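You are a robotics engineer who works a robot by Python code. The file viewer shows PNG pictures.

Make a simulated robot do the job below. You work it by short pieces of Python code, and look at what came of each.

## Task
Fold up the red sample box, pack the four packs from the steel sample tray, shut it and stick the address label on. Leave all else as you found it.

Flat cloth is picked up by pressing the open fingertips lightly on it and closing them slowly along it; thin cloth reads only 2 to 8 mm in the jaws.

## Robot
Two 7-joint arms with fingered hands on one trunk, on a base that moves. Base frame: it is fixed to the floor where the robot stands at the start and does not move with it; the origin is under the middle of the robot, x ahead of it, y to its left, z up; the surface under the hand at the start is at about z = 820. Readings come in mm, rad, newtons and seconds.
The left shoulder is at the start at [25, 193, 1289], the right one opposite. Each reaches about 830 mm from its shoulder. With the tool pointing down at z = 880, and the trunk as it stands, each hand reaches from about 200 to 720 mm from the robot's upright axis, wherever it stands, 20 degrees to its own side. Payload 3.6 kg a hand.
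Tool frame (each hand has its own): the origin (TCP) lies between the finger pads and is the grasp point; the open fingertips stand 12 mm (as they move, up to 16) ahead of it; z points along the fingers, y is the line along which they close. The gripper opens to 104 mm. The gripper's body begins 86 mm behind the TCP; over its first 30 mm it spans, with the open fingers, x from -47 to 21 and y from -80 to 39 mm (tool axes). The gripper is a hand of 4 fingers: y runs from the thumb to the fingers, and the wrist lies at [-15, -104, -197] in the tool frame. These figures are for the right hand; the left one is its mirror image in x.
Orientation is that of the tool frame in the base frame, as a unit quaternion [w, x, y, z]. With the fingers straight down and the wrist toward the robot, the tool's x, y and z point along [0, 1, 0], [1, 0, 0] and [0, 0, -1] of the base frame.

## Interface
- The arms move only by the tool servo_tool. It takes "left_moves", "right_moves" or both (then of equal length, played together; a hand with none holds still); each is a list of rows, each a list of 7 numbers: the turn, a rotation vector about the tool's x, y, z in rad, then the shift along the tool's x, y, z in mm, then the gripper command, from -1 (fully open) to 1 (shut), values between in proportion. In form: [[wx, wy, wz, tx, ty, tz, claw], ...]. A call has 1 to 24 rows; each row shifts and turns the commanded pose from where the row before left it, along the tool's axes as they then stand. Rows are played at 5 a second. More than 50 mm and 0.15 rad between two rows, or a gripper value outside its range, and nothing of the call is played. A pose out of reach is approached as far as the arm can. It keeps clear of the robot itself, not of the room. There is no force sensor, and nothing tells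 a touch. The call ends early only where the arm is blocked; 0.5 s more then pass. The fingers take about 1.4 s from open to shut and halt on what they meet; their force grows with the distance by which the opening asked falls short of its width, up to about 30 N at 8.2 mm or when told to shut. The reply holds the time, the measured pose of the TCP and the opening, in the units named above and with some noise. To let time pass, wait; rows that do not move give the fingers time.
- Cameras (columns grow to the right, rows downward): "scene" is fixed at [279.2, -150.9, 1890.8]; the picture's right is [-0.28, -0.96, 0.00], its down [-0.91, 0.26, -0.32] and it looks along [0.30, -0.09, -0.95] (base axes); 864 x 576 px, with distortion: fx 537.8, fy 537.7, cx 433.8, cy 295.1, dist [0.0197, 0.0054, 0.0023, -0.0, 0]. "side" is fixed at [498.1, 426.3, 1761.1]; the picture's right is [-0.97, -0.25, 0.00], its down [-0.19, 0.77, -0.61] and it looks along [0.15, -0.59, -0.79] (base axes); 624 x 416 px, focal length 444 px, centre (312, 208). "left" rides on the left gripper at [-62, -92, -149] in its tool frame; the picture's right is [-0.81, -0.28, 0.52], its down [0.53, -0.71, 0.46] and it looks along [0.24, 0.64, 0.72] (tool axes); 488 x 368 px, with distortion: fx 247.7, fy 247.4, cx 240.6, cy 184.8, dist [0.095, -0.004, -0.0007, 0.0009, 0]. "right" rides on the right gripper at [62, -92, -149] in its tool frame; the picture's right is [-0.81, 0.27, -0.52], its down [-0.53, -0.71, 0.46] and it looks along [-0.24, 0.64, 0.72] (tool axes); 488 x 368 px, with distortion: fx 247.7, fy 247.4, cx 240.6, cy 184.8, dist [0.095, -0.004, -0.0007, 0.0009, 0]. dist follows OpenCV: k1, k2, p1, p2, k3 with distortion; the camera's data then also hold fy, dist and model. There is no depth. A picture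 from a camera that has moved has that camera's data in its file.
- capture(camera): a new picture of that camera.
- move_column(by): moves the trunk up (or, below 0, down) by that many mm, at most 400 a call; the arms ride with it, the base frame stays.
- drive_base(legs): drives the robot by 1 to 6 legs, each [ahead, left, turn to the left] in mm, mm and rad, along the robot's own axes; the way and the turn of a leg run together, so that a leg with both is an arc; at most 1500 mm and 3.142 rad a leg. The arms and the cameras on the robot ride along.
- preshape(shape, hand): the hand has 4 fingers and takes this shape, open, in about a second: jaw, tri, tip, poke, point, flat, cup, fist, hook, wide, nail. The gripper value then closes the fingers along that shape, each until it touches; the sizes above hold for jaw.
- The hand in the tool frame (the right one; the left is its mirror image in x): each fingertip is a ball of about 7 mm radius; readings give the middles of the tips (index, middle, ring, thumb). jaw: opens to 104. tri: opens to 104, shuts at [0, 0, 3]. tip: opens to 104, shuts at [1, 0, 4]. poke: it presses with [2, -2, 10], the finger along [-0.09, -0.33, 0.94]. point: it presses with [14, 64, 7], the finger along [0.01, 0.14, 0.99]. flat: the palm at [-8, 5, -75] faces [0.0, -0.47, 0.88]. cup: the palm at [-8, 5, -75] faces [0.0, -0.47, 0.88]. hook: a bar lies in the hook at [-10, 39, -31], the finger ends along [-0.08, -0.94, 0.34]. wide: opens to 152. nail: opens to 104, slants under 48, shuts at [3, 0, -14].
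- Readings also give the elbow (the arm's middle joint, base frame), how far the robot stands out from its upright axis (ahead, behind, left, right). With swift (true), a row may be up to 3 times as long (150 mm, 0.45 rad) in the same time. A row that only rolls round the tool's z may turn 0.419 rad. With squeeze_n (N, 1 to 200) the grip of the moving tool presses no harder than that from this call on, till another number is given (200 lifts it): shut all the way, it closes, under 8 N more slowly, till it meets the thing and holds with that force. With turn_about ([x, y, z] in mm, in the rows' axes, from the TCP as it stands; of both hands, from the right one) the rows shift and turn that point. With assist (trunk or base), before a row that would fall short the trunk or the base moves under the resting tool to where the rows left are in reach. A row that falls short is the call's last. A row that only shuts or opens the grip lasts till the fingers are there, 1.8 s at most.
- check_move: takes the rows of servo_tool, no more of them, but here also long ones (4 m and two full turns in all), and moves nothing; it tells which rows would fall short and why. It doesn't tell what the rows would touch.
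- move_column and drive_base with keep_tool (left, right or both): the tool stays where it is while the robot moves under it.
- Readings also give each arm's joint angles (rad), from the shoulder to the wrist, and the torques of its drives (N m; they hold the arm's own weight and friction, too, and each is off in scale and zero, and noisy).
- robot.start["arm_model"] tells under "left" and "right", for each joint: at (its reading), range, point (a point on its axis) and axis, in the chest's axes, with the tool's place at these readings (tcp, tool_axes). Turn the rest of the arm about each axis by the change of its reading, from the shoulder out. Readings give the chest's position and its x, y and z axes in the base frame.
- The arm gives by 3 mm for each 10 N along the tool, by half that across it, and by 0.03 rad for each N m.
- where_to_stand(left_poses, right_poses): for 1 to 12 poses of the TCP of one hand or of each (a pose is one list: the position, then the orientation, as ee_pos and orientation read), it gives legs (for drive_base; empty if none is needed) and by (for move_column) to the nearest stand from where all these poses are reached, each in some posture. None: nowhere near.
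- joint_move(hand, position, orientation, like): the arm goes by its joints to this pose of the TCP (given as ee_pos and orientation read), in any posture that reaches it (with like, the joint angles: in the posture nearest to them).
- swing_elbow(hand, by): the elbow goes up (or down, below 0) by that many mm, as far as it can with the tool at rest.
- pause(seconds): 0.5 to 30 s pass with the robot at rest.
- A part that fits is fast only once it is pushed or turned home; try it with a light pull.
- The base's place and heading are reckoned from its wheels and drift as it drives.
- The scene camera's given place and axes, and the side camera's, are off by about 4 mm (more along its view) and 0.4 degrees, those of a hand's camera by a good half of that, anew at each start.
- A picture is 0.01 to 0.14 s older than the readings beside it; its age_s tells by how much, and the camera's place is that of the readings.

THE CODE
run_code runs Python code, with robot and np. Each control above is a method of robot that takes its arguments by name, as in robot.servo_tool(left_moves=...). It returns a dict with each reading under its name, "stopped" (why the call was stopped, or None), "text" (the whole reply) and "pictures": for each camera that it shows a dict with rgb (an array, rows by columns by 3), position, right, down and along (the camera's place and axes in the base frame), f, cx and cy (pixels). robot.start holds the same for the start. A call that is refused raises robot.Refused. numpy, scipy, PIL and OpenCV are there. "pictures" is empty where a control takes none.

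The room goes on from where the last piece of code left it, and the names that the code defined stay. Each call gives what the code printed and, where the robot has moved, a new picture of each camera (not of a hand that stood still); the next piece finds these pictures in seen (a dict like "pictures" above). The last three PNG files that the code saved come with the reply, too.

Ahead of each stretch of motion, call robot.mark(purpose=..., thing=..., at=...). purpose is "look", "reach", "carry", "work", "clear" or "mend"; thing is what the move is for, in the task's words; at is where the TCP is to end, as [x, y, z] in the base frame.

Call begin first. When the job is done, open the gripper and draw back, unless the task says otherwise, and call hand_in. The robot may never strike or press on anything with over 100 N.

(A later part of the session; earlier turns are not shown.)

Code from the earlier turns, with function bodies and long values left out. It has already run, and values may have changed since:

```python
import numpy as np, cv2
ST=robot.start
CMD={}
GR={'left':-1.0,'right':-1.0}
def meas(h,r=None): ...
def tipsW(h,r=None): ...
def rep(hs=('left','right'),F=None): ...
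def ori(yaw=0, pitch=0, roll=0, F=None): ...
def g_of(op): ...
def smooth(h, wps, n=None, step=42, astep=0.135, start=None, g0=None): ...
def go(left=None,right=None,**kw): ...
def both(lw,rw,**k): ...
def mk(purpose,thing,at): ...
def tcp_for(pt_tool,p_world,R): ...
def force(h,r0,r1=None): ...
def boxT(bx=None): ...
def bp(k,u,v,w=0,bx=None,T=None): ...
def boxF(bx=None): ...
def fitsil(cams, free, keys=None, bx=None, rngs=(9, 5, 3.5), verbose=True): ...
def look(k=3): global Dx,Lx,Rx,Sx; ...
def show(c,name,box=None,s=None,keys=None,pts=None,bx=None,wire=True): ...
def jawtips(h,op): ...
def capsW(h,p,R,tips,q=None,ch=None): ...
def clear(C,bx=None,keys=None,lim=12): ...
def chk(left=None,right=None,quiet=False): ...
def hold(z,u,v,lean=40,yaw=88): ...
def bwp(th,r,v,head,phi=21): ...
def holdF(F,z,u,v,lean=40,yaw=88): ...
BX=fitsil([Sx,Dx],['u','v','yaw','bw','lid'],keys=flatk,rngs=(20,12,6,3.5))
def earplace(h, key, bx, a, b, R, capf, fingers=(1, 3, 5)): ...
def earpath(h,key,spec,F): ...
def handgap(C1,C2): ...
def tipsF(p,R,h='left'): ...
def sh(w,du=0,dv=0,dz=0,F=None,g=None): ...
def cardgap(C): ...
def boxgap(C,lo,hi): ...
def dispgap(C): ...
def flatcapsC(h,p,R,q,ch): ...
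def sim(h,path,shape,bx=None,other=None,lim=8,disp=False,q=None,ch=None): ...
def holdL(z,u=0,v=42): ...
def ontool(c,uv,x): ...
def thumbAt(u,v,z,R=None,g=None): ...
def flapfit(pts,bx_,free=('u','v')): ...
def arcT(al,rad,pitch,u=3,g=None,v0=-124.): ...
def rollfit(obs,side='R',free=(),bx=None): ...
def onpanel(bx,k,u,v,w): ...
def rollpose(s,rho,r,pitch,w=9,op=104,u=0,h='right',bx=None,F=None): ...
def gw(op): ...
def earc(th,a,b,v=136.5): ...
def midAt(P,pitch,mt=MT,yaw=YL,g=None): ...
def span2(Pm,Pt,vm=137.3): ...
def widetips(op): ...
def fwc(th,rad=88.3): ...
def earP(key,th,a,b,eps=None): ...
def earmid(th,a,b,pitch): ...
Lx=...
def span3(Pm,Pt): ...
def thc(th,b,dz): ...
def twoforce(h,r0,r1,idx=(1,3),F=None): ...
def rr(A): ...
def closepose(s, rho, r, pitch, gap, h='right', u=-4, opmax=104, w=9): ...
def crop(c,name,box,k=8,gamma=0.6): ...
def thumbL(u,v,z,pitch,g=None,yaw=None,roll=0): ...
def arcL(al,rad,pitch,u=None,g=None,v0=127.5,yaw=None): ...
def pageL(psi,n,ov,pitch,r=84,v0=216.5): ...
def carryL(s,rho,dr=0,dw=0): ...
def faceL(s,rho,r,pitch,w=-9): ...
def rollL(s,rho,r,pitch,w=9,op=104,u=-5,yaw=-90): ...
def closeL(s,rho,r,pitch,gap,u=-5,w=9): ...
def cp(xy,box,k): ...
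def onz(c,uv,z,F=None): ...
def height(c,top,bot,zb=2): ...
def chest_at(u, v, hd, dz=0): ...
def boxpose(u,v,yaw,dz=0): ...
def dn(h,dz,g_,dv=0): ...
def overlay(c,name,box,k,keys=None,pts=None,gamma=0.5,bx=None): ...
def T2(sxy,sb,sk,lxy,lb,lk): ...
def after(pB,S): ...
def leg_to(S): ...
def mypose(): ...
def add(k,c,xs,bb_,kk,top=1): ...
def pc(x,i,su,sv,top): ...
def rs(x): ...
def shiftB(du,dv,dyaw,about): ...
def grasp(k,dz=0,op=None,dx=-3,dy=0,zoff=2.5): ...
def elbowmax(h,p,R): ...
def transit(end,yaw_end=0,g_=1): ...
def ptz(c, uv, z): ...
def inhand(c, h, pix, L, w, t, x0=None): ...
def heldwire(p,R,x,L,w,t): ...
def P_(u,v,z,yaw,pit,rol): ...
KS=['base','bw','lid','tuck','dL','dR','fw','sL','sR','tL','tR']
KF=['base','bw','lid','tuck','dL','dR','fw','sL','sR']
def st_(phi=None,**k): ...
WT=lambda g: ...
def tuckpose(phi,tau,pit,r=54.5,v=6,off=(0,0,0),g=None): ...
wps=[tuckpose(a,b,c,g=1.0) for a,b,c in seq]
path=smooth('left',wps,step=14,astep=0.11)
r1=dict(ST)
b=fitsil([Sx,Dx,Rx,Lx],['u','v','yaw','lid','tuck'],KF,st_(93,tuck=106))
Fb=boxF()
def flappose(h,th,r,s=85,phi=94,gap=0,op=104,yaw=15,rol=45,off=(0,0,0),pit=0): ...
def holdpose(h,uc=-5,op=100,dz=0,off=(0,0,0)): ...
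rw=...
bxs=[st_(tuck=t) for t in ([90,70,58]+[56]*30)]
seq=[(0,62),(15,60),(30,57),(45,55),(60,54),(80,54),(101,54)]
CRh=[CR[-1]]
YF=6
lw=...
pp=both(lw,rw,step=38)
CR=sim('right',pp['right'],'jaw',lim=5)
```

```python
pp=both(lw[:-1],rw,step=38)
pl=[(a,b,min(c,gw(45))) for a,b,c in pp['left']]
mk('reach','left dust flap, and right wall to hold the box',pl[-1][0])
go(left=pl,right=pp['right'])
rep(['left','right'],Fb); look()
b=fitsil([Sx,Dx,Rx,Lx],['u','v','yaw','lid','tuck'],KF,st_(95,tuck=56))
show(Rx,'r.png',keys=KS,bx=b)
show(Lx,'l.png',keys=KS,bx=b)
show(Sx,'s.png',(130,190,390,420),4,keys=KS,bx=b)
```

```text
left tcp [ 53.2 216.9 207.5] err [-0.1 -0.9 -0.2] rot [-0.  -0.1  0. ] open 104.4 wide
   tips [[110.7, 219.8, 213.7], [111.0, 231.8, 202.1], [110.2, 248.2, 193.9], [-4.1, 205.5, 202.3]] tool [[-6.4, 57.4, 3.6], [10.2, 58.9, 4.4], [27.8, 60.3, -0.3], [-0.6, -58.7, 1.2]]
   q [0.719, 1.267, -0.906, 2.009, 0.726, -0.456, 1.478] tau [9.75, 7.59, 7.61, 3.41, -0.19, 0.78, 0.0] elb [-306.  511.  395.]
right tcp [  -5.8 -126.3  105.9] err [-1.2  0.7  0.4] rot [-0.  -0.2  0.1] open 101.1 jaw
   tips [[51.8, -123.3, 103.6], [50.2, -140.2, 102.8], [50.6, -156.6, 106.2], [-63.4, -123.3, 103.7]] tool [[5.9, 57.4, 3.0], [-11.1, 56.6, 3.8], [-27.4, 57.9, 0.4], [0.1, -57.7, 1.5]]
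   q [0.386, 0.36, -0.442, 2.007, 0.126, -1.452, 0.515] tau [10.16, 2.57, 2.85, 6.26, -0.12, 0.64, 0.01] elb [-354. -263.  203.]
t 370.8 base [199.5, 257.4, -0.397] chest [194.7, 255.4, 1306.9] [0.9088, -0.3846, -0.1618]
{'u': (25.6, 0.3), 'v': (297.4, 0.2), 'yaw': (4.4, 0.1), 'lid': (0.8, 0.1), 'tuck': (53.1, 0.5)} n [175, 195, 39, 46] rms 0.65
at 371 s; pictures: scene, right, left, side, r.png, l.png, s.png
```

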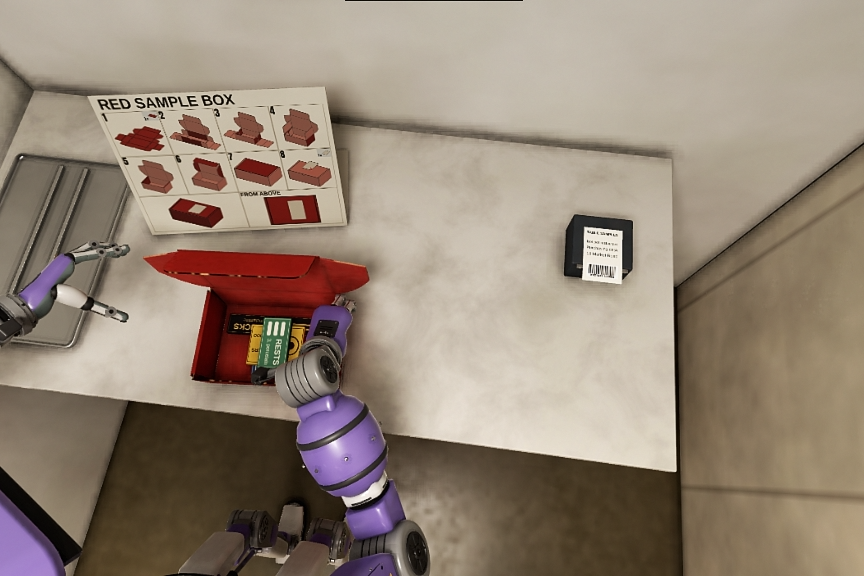

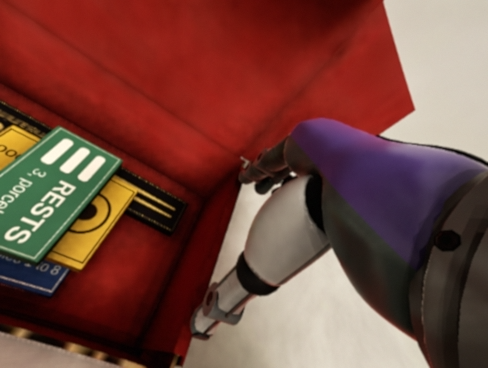

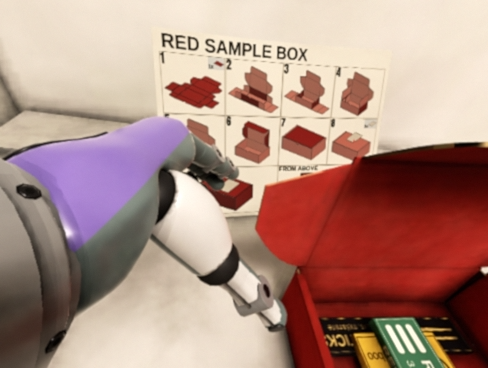

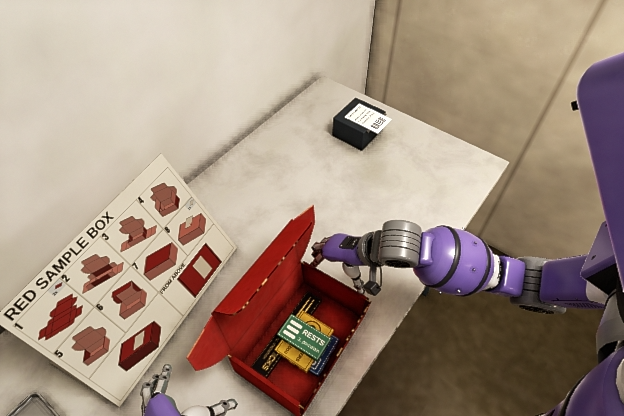

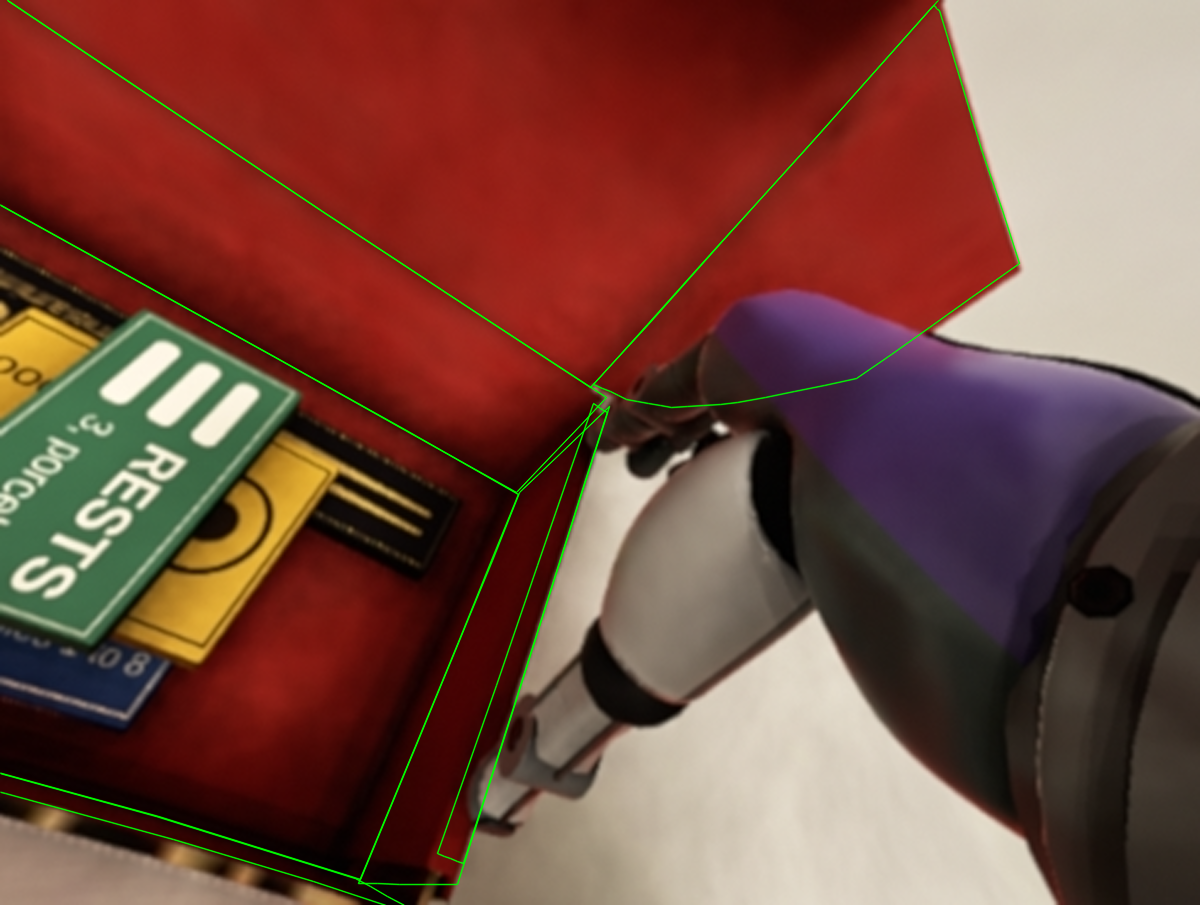

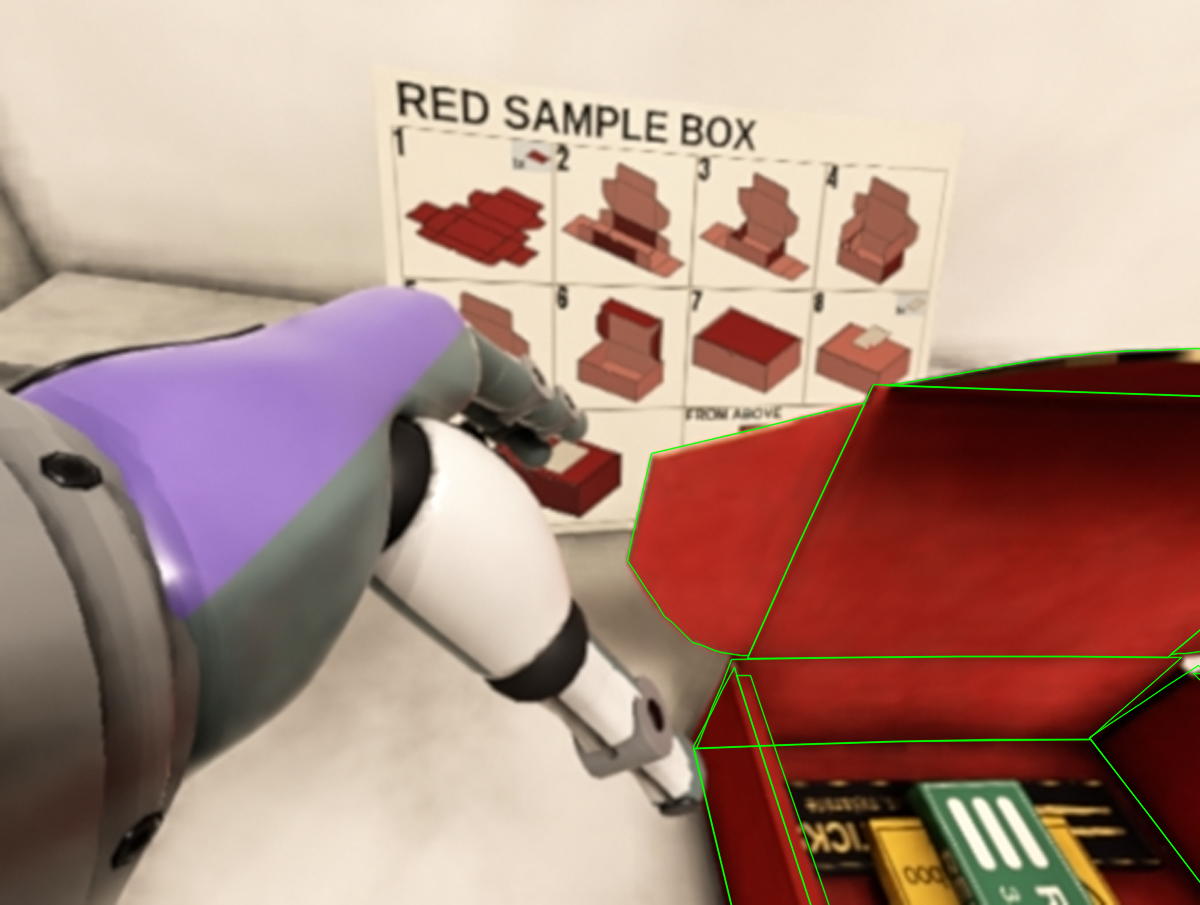

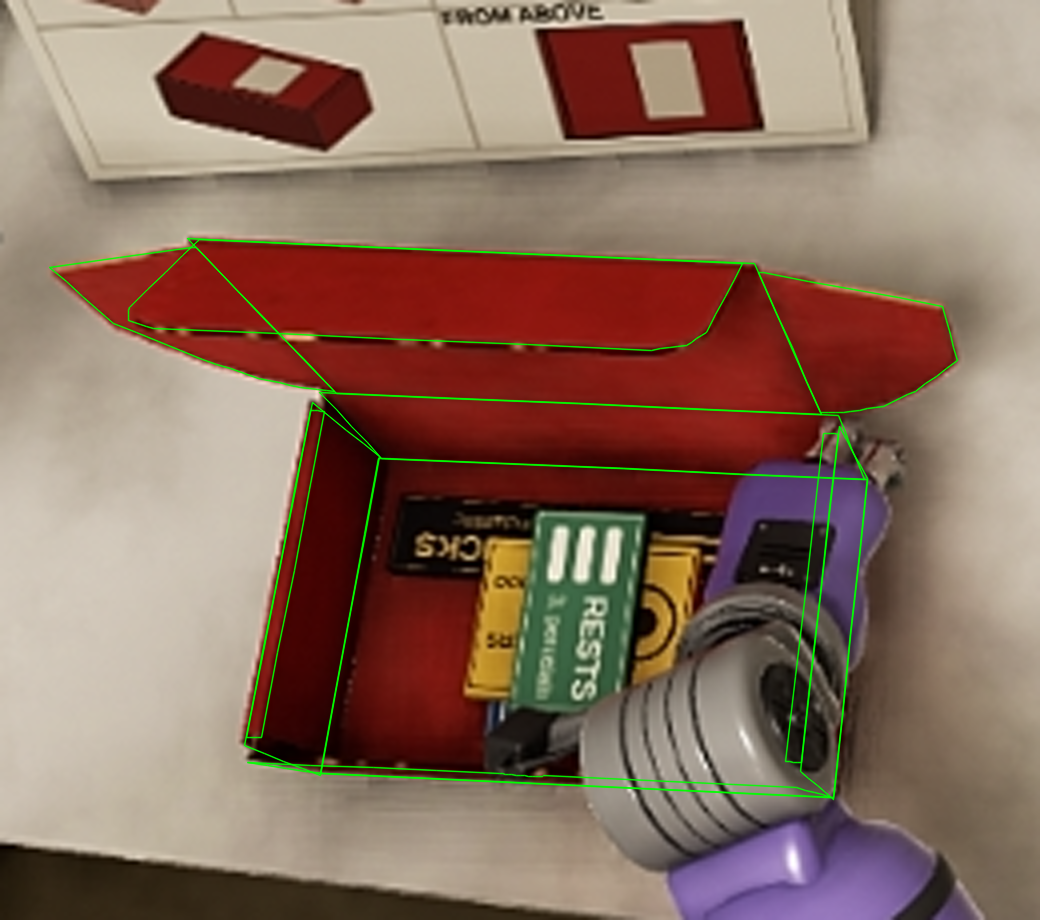

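```python
BX.update(u=25.2,v=297.6,yaw=4.45,lid=0.6,tuck=53); Fb=boxF()
rH0=dict(ST)
hp=holdpose('right',dz=-8)
pp=both([flappose('left',0,62,phi=94.4,gap=6,yaw=YF)],[hp],step=24)
mk('reach','left dust flap, and right wall to hold the box',pp['left'][-1][0])
go(**pp)
rep(['right'],Fb); print(force('right',rH0))
rL0=dict(ST)
path=smooth('left',[flappose('left',a,b,phi=93,yaw=YF) for a,b in [(15,60),(30,57),(48,55)]],step=13)
mk('work','fold the left dust flap',flappose('left',101,54,yaw=YF)[0])
go(left=path)
rep(['left','right'],Fb); print(force('left',rL0),force('right',rH0)); look()
b=fitsil([Sx,Dx,Rx,Lx],['u','v','yaw','lid','dL'],KF,st_(90,dL=42))
show(Lx,'l.png',keys=KS,bx=b)
show(Dx,'d.png',(130,150,430,416),4,keys=KS,bx=b)
show(Sx,'s.png',(130,190,390,420),4,keys=KS,bx=b)
```

```text
right tcp [  -3.8 -127.9   94.4] err [ 0.9 -0.9  3.9] rot [ 0.1 -0.1  0.4] open 100.3 jaw
   tips [[53.8, -124.7, 92.1], [52.3, -141.6, 91.2], [52.8, -157.9, 94.6], [-62.6, -127.0, 90.5]] tool [[5.9, 57.4, 3.0], [-11.1, 56.6, 3.8], [-27.4, 57.9, 0.4], [-1.8, -58.8, 3.2]]
   q [0.375, 0.356, -0.447, 1.97, 0.117, -1.408, 0.515] tau [6.67, 2.15, 1.08, 3.72, 0.18, 0.06, -0.01] elb [-356. -260.  202.]
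t 372.1 base [199.5, 257.4, -0.397] chest [194.2, 255.8, 1307.0] [0.9089, -0.3847, -0.1609]
[-1.1 -0.8  8.5]
left tcp [  0.7 161.7 168.7] err [ 0.9  0.8 -0.7] rot [-0.2  0.3 -0. ] open 101.8 wide
   tips [[54.1, 160.7, 169.7], [58.8, 171.8, 158.1], [58.5, 187.7, 148.9], [-57.6, 154.3, 168.6]] tool [[-5.5, 53.0, 3.7], [10.2, 58.9, 4.4], [27.8, 60.3, -0.3], [-0.6, -58.7, 1.2]]
   q [0.588, 1.192, -0.906, 2.096, 0.581, -0.468, 1.587] tau [8.18, 7.7, 5.26, 4.76, 0.09, 0.96, -0.04] elb [-311.  500.  370.]
right tcp [  -4.  -128.1   94.2] err [ 0.7 -1.1  3.7] rot [ 0.2 -0.1  0.1] open 100.7 jaw
   tips [[53.7, -125.1, 91.8], [52.0, -142.1, 90.9], [52.5, -158.4, 94.3], [-63.2, -127.8, 90.8]] tool [[5.9, 57.4, 3.0], [-11.1, 56.6, 3.8], [-27.4, 57.9, 0.4], [-2.8, -59.2, 2.8]]
   q [0.379, 0.356, -0.443, 1.976, 0.117, -1.415, 0.517] tau [7.15, 2.05, 1.14, 3.23, 0.09, 0.17, 0.07] elb [-356. -259.  199.]
t 373.8 base [199.5, 257.4, -0.397] chest [194.8, 256.6, 1306.2] [0.9082, -0.3845, -0.1655]
[ 4.7 -1.4 -1.5] [-2.4 -0.9  9.4]
{'u': (19.6, 0.3), 'v': (297.4, 0.2), 'yaw': (6.0, 0.2), 'lid': (7.5, 0.5), 'dL': (38.0, 0.8)} n [78, 54, 30, 19] rms 0.76
at 374 s; pictures: scene, right, left, side, l.png, d.png, s.png
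```

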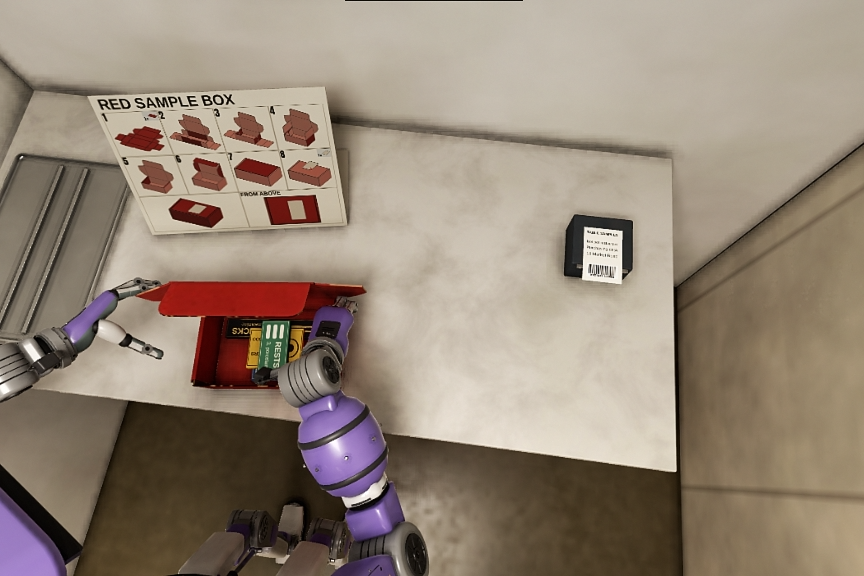

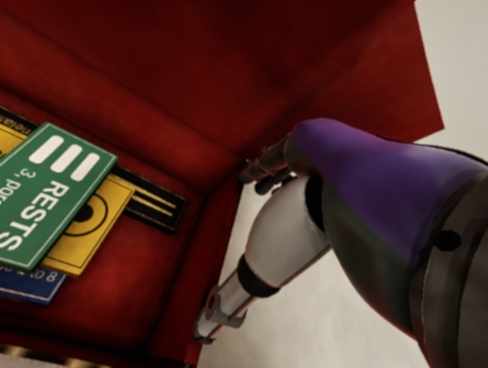

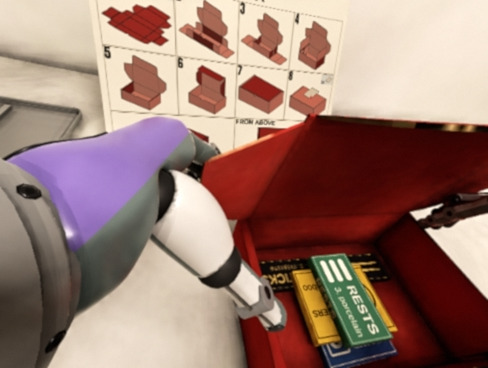

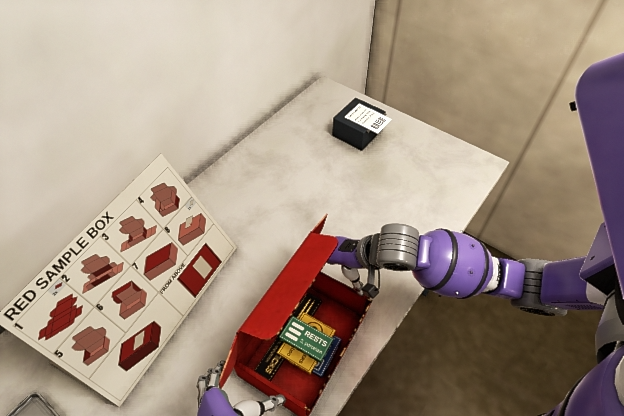

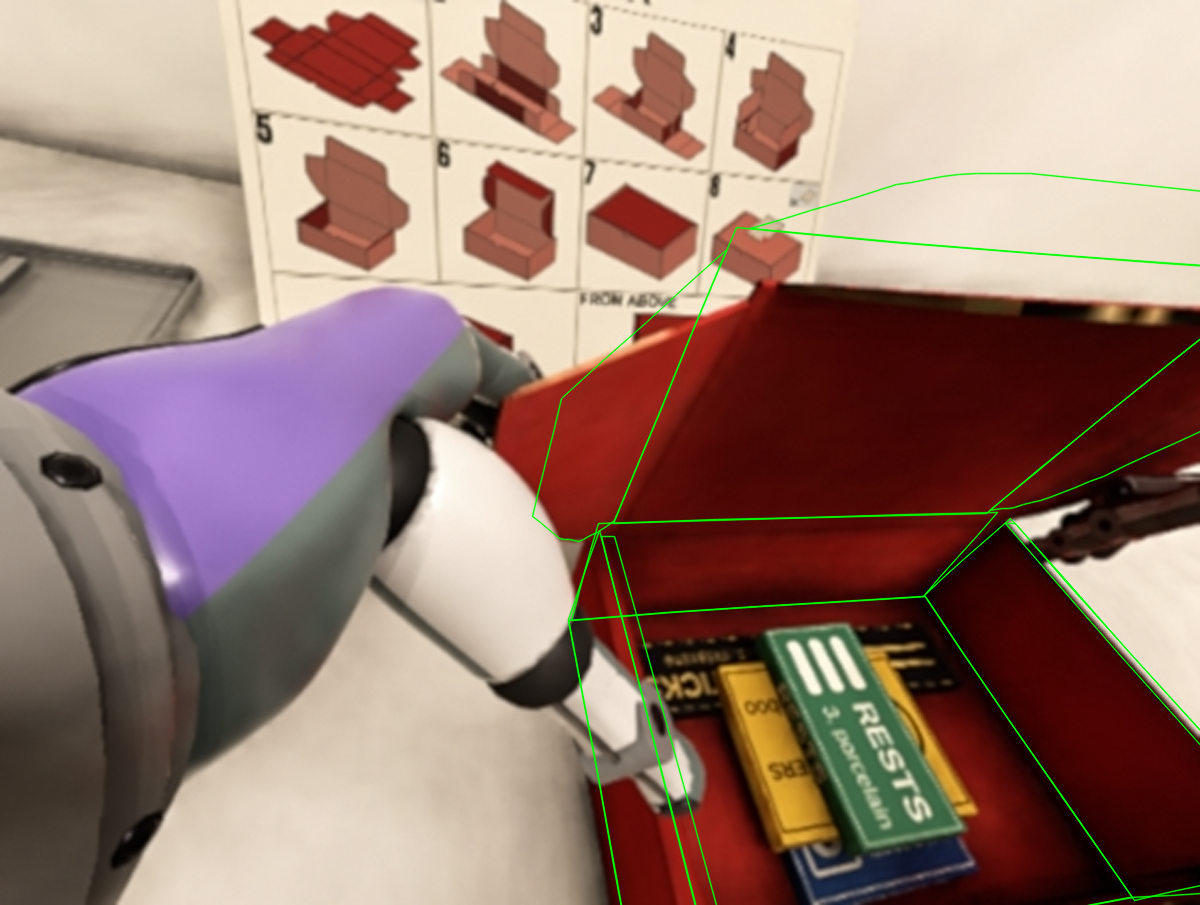

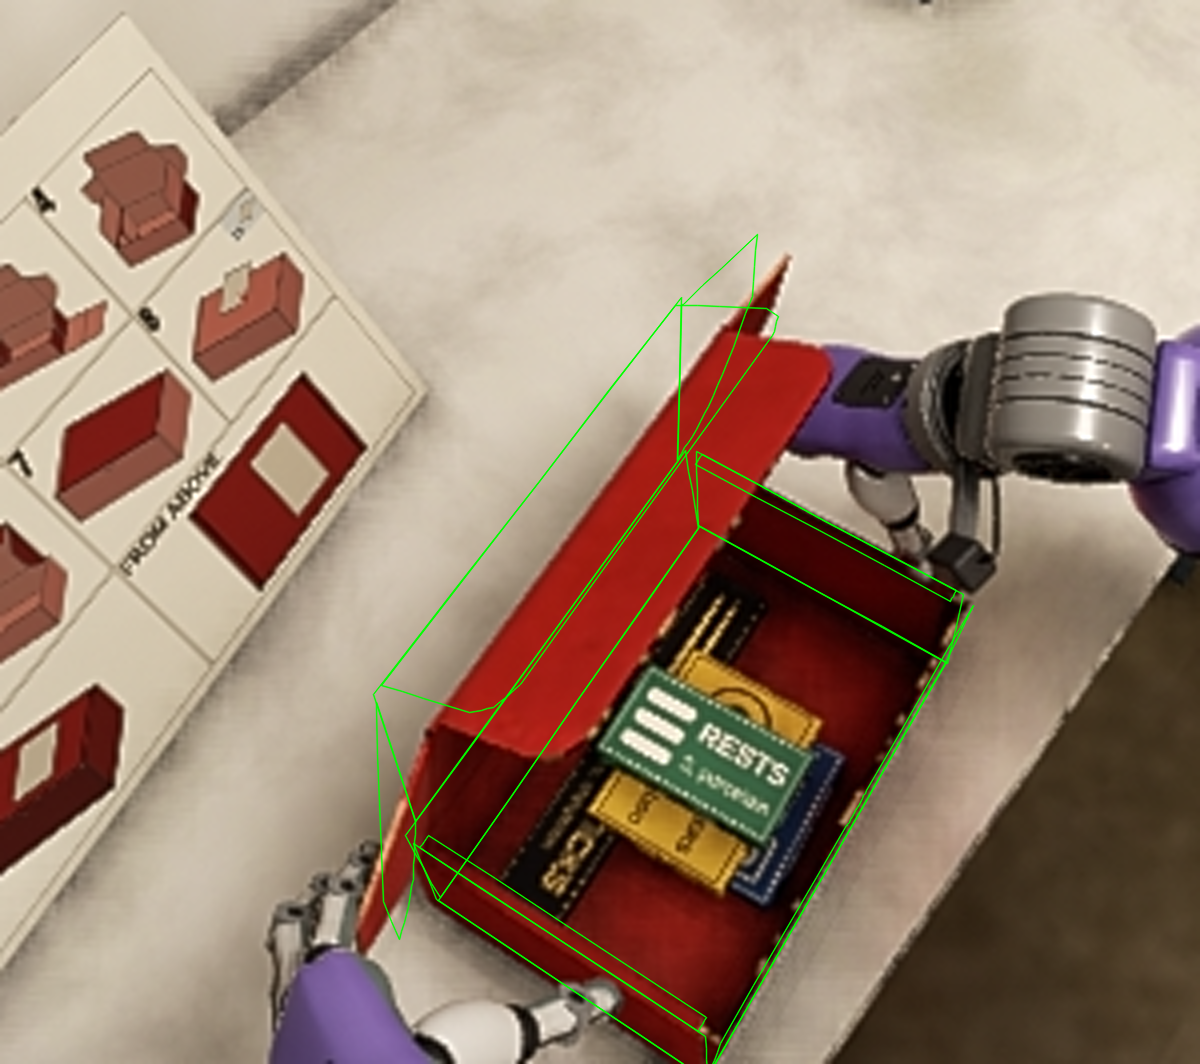

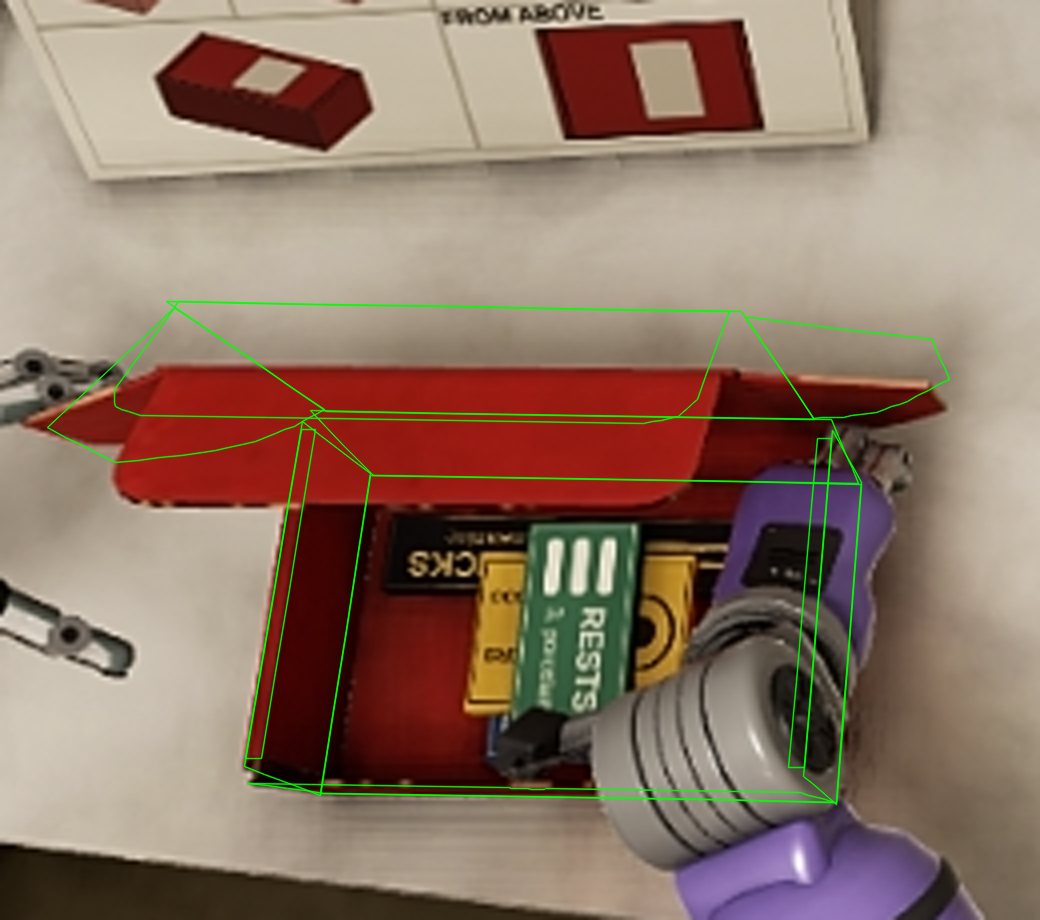

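```python
b=fitsil([Sx,Dx,Rx,Lx],['u','v','yaw','lid','dL'],KF,dict(b,lid=19,dL=15))
b=fitsil([Sx,Dx,Rx,Lx],['u','v','yaw','lid','dL','bw','dR','tuck'],KF,b,rngs=(5,3.5))
show(Lx,'l.png',keys=KS,bx=b)
show(Dx,'d.png',(130,150,430,416),4,keys=KS,bx=b)
T=boxT(b); print(((tipsW('left')-T['dL'][1])@T['dL'][0]-[165.5,118,0]).round(1))
for h in ('left','right'):
    p,R=meas(h); print(clear(capsW(h,p,R,np.array(ST[h+'_fingertips'])),b,lim=6))
```

```text
{'u': (19.7, 0.3), 'v': (297.5, 0.2), 'yaw': (6.3, 0.1), 'lid': (16.7, 0.1), 'dL': (16.8, 0.9)} n [160, 177, 25, 28] rms 0.67
{'u': (20.3, 0.3), 'v': (297.6, 0.2), 'yaw': (6.5, 0.1), 'lid': (10.4, 0.7), 'dL': (16.1, 0.5), 'bw': (89.4, 0.5), 'dR': (0.9, 0.6), 'tuck': (54.4, 0.6)} n [165, 184, 32, 46] rms 0.63
[[ 86.6  39.4  -7.7]
 [ 74.2  49.1 -13.7]
 [ 65.1  64.7 -16.9]
 [104.4  67.7  99. ]]
{'dL/i1': 4, 'dL/i2': -2, 'dL/m2': 4}
{'efR/t2': -2, 'ebR/i2': 1, 'dR/m1': 5, 'sR/i2': -5, 'sR/t2': -6, 'tR/i2': -5, 'tR/t2': -6, 'iR/i2': -1, 'iR/t2': -3}
at 374 s; pictures: l.png, d.png
```

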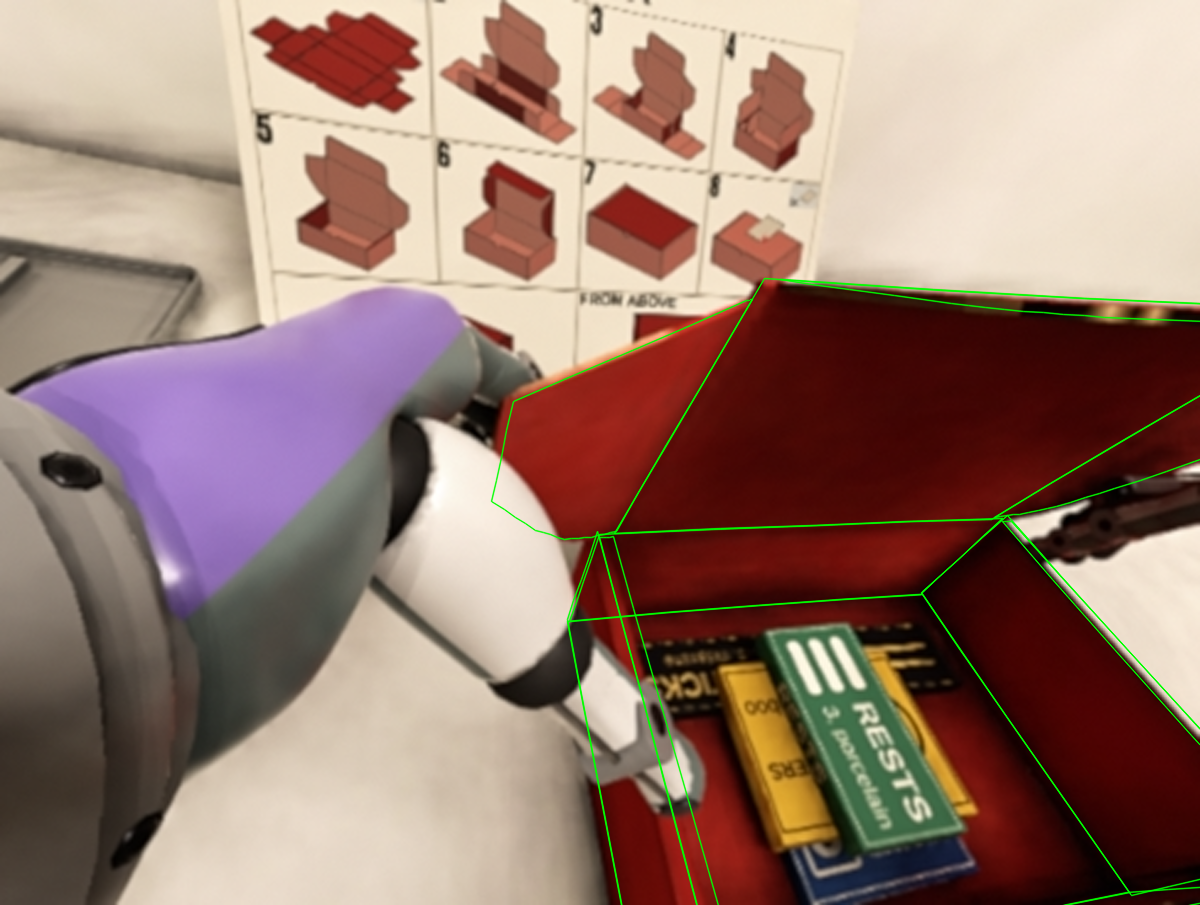

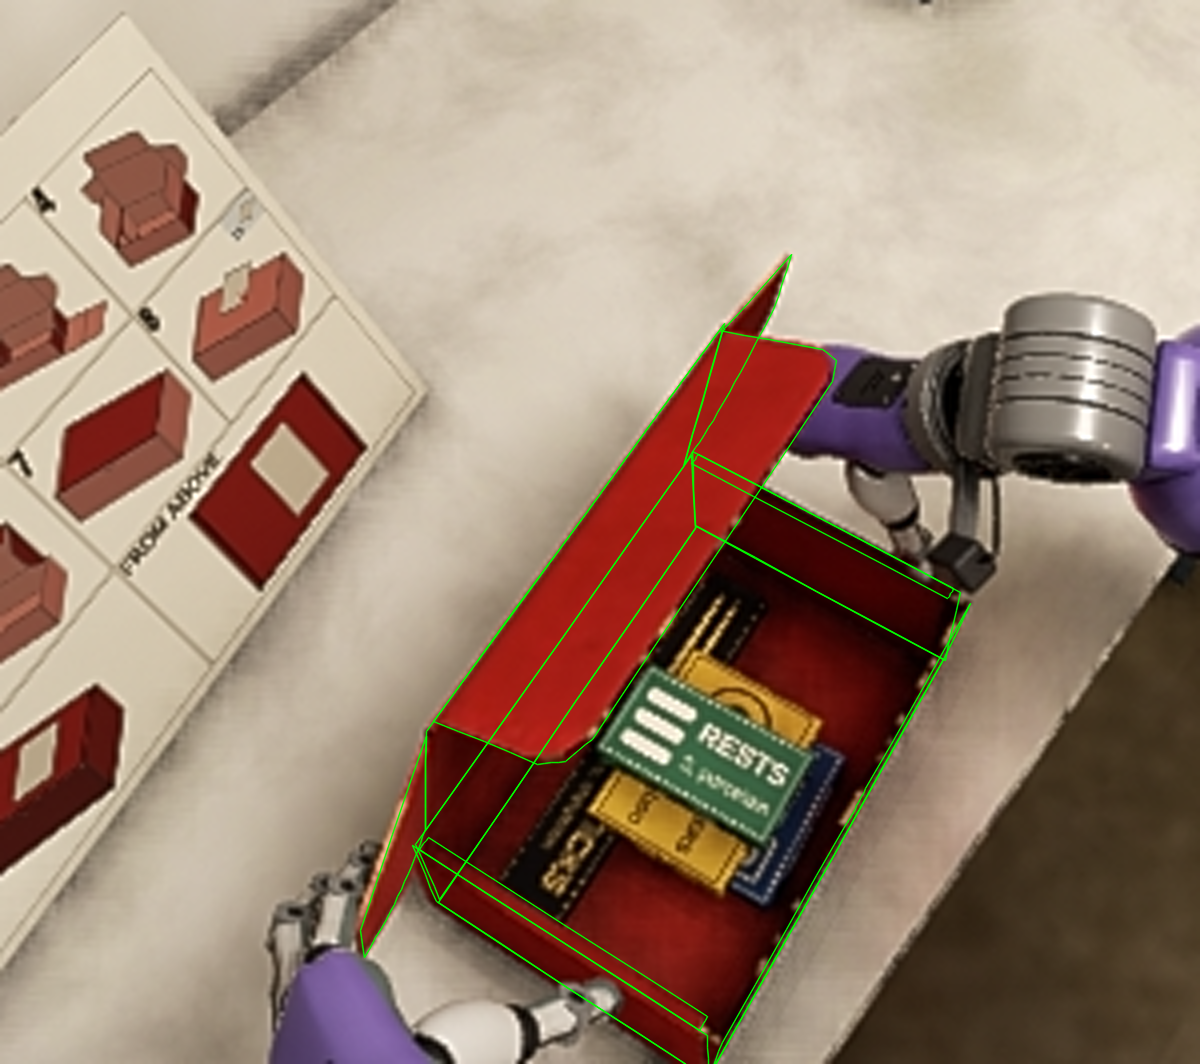

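```python
BX.update(u=20.3,v=297.6,yaw=6.5,bw=89.4); Fb=boxF()
pr,Rr=CMD['right']
def fp(th,r,phi,bw,yaw):
    BX['bw']=bw; return flappose('left',th,r,s=86,phi=phi,yaw=yaw,gap=-4.5)
print(Fb.l(CMD['left'][0]).round(1),Fb.l(fp(16,39.4,80.2,89.4,4)[0]).round(1))
seq=[(30,40,80,89.4,8),(45,41,82,89,10),(62,41,86,88,10),(80,41,90,86.5,8),(98,41,92,85.5,6)]
wps=[fp(*s) for s in seq]
print([Fb.l(w[0]).round(0).tolist() for w in wps])
sim('left',wps,WT,bx=[st_(s[2],dL=s[0]) for s in seq],lim=6)
path=smooth('left',wps,step=11); print(len(path))
path=[(CMD['left'][0],CMD['left'][1],GR['left'])]+path
go(left=path,right=[(pr+[0,0,-3],Rr,GR['right']),(pr+[0,0,-6],Rr,GR['right'])])
rep(['left','right'],Fb); print(force('left',rL0),force('right',rH0)); look()
b=fitsil([Sx,Dx,Rx,Lx],['u','v','yaw','lid','dL','bw'],KF,st_(90,dL=92))
show(Lx,'l.png',keys=KS,bx=b)
show(Dx,'d.png',(130,150,430,416),4,keys=KS,bx=b)
show(Sx,'s.png',(130,190,390,420),4,keys=KS,bx=b)
```

```text
[ 10.4 160.3 169.4] [  2.6 158.8 166.6]
[[-7.0, 152.0, 165.0], [-13.0, 146.0, 165.0], [-14.0, 136.0, 166.0], [-11.0, 127.0, 169.0], [-8.0, 116.0, 170.0]]
0 [[51.0, 165.0, 155.0], [-65.0, 143.0, 163.0]] ik 0 q4 2.19 {'dL/i1': -2, 'dL/i2': -9, 'dL/m2': -8, 'dL/r2': -4}  
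1 [[44.0, 161.0, 154.0], [-71.0, 134.0, 163.0]] ik 0 q4 2.23 {'dL/i1': 5, 'dL/i2': -9, 'dL/m2': -4, 'dL/r2': 3}  
2 [[43.0, 152.0, 156.0], [-72.0, 125.0, 165.0]] ik 0 q4 2.24 {'dL/i2': -7, 'dL/m2': 1}  
3 [[46.0, 140.0, 159.0], [-70.0, 117.0, 167.0]] ik 0 q4 2.22 {'dL/i2': -6, 'dL/m2': 5}  
4 [[50.0, 127.0, 160.0], [-67.0, 108.0, 169.0]] ik 0 q4 2.2 {'dL/i2': -6, 'dL/m2': 5}  
7
left tcp [ -5.3 121.2 172.2] err [3.  5.2 2.1] rot [ 0.3 -0.5  1.4] open 101.9 wide
   tips [[50.5, 122.1, 173.0], [52.6, 132.9, 162.4], [52.1, 148.7, 153.4], [-64.9, 111.8, 169.9]] tool [[-4.6, 55.5, 4.2], [10.2, 58.9, 4.4], [27.8, 60.3, -0.3], [0.0, -60.3, 2.5]]
   q [0.489, 1.054, -0.817, 2.206, 0.349, -0.693, 1.731] tau [5.5, 1.57, 2.07, 8.29, 0.92, 2.05, -0.03] elb [-293.  492.  328.]
right tcp [  -2.2 -129.3   94.7] err [ 2.2 -2.  10.2] rot [-0.1 -0.2 -0. ] open 99.6 jaw
   tips [[53.5, -129.7, 91.5], [50.6, -144.8, 91.1], [53.1, -161.7, 95.0], [-62.0, -131.7, 92.5]] tool [[4.6, 55.4, 3.8], [-10.7, 53.9, 4.2], [-27.4, 57.9, 0.4], [-7.7, -59.4, 1.5]]
   q [0.375, 0.358, -0.44, 1.972, 0.115, -1.405, 0.515] tau [4.16, 0.57, -2.07, 1.25, 1.29, -0.02, 0.16] elb [-363. -248.  198.]
t 375.9 base [199.5, 257.5, -0.397] chest [194.6, 256.6, 1308.0] [0.9083, -0.3845, -0.1646]
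[ 0.7 12.9  6.2] [-2.9 -5.7 17.4]
{'u': (14.5, 0.4), 'v': (296.4, 0.4), 'yaw': (7.5, 0.2), 'lid': (16.4, 0.7), 'dL': (103.8, 3.6), 'bw': (76.6, 0.5)} n [104, 79, 36] rms 0.9
at 376 s; pictures: scene, left, side, l.png, d.png, s.png
```

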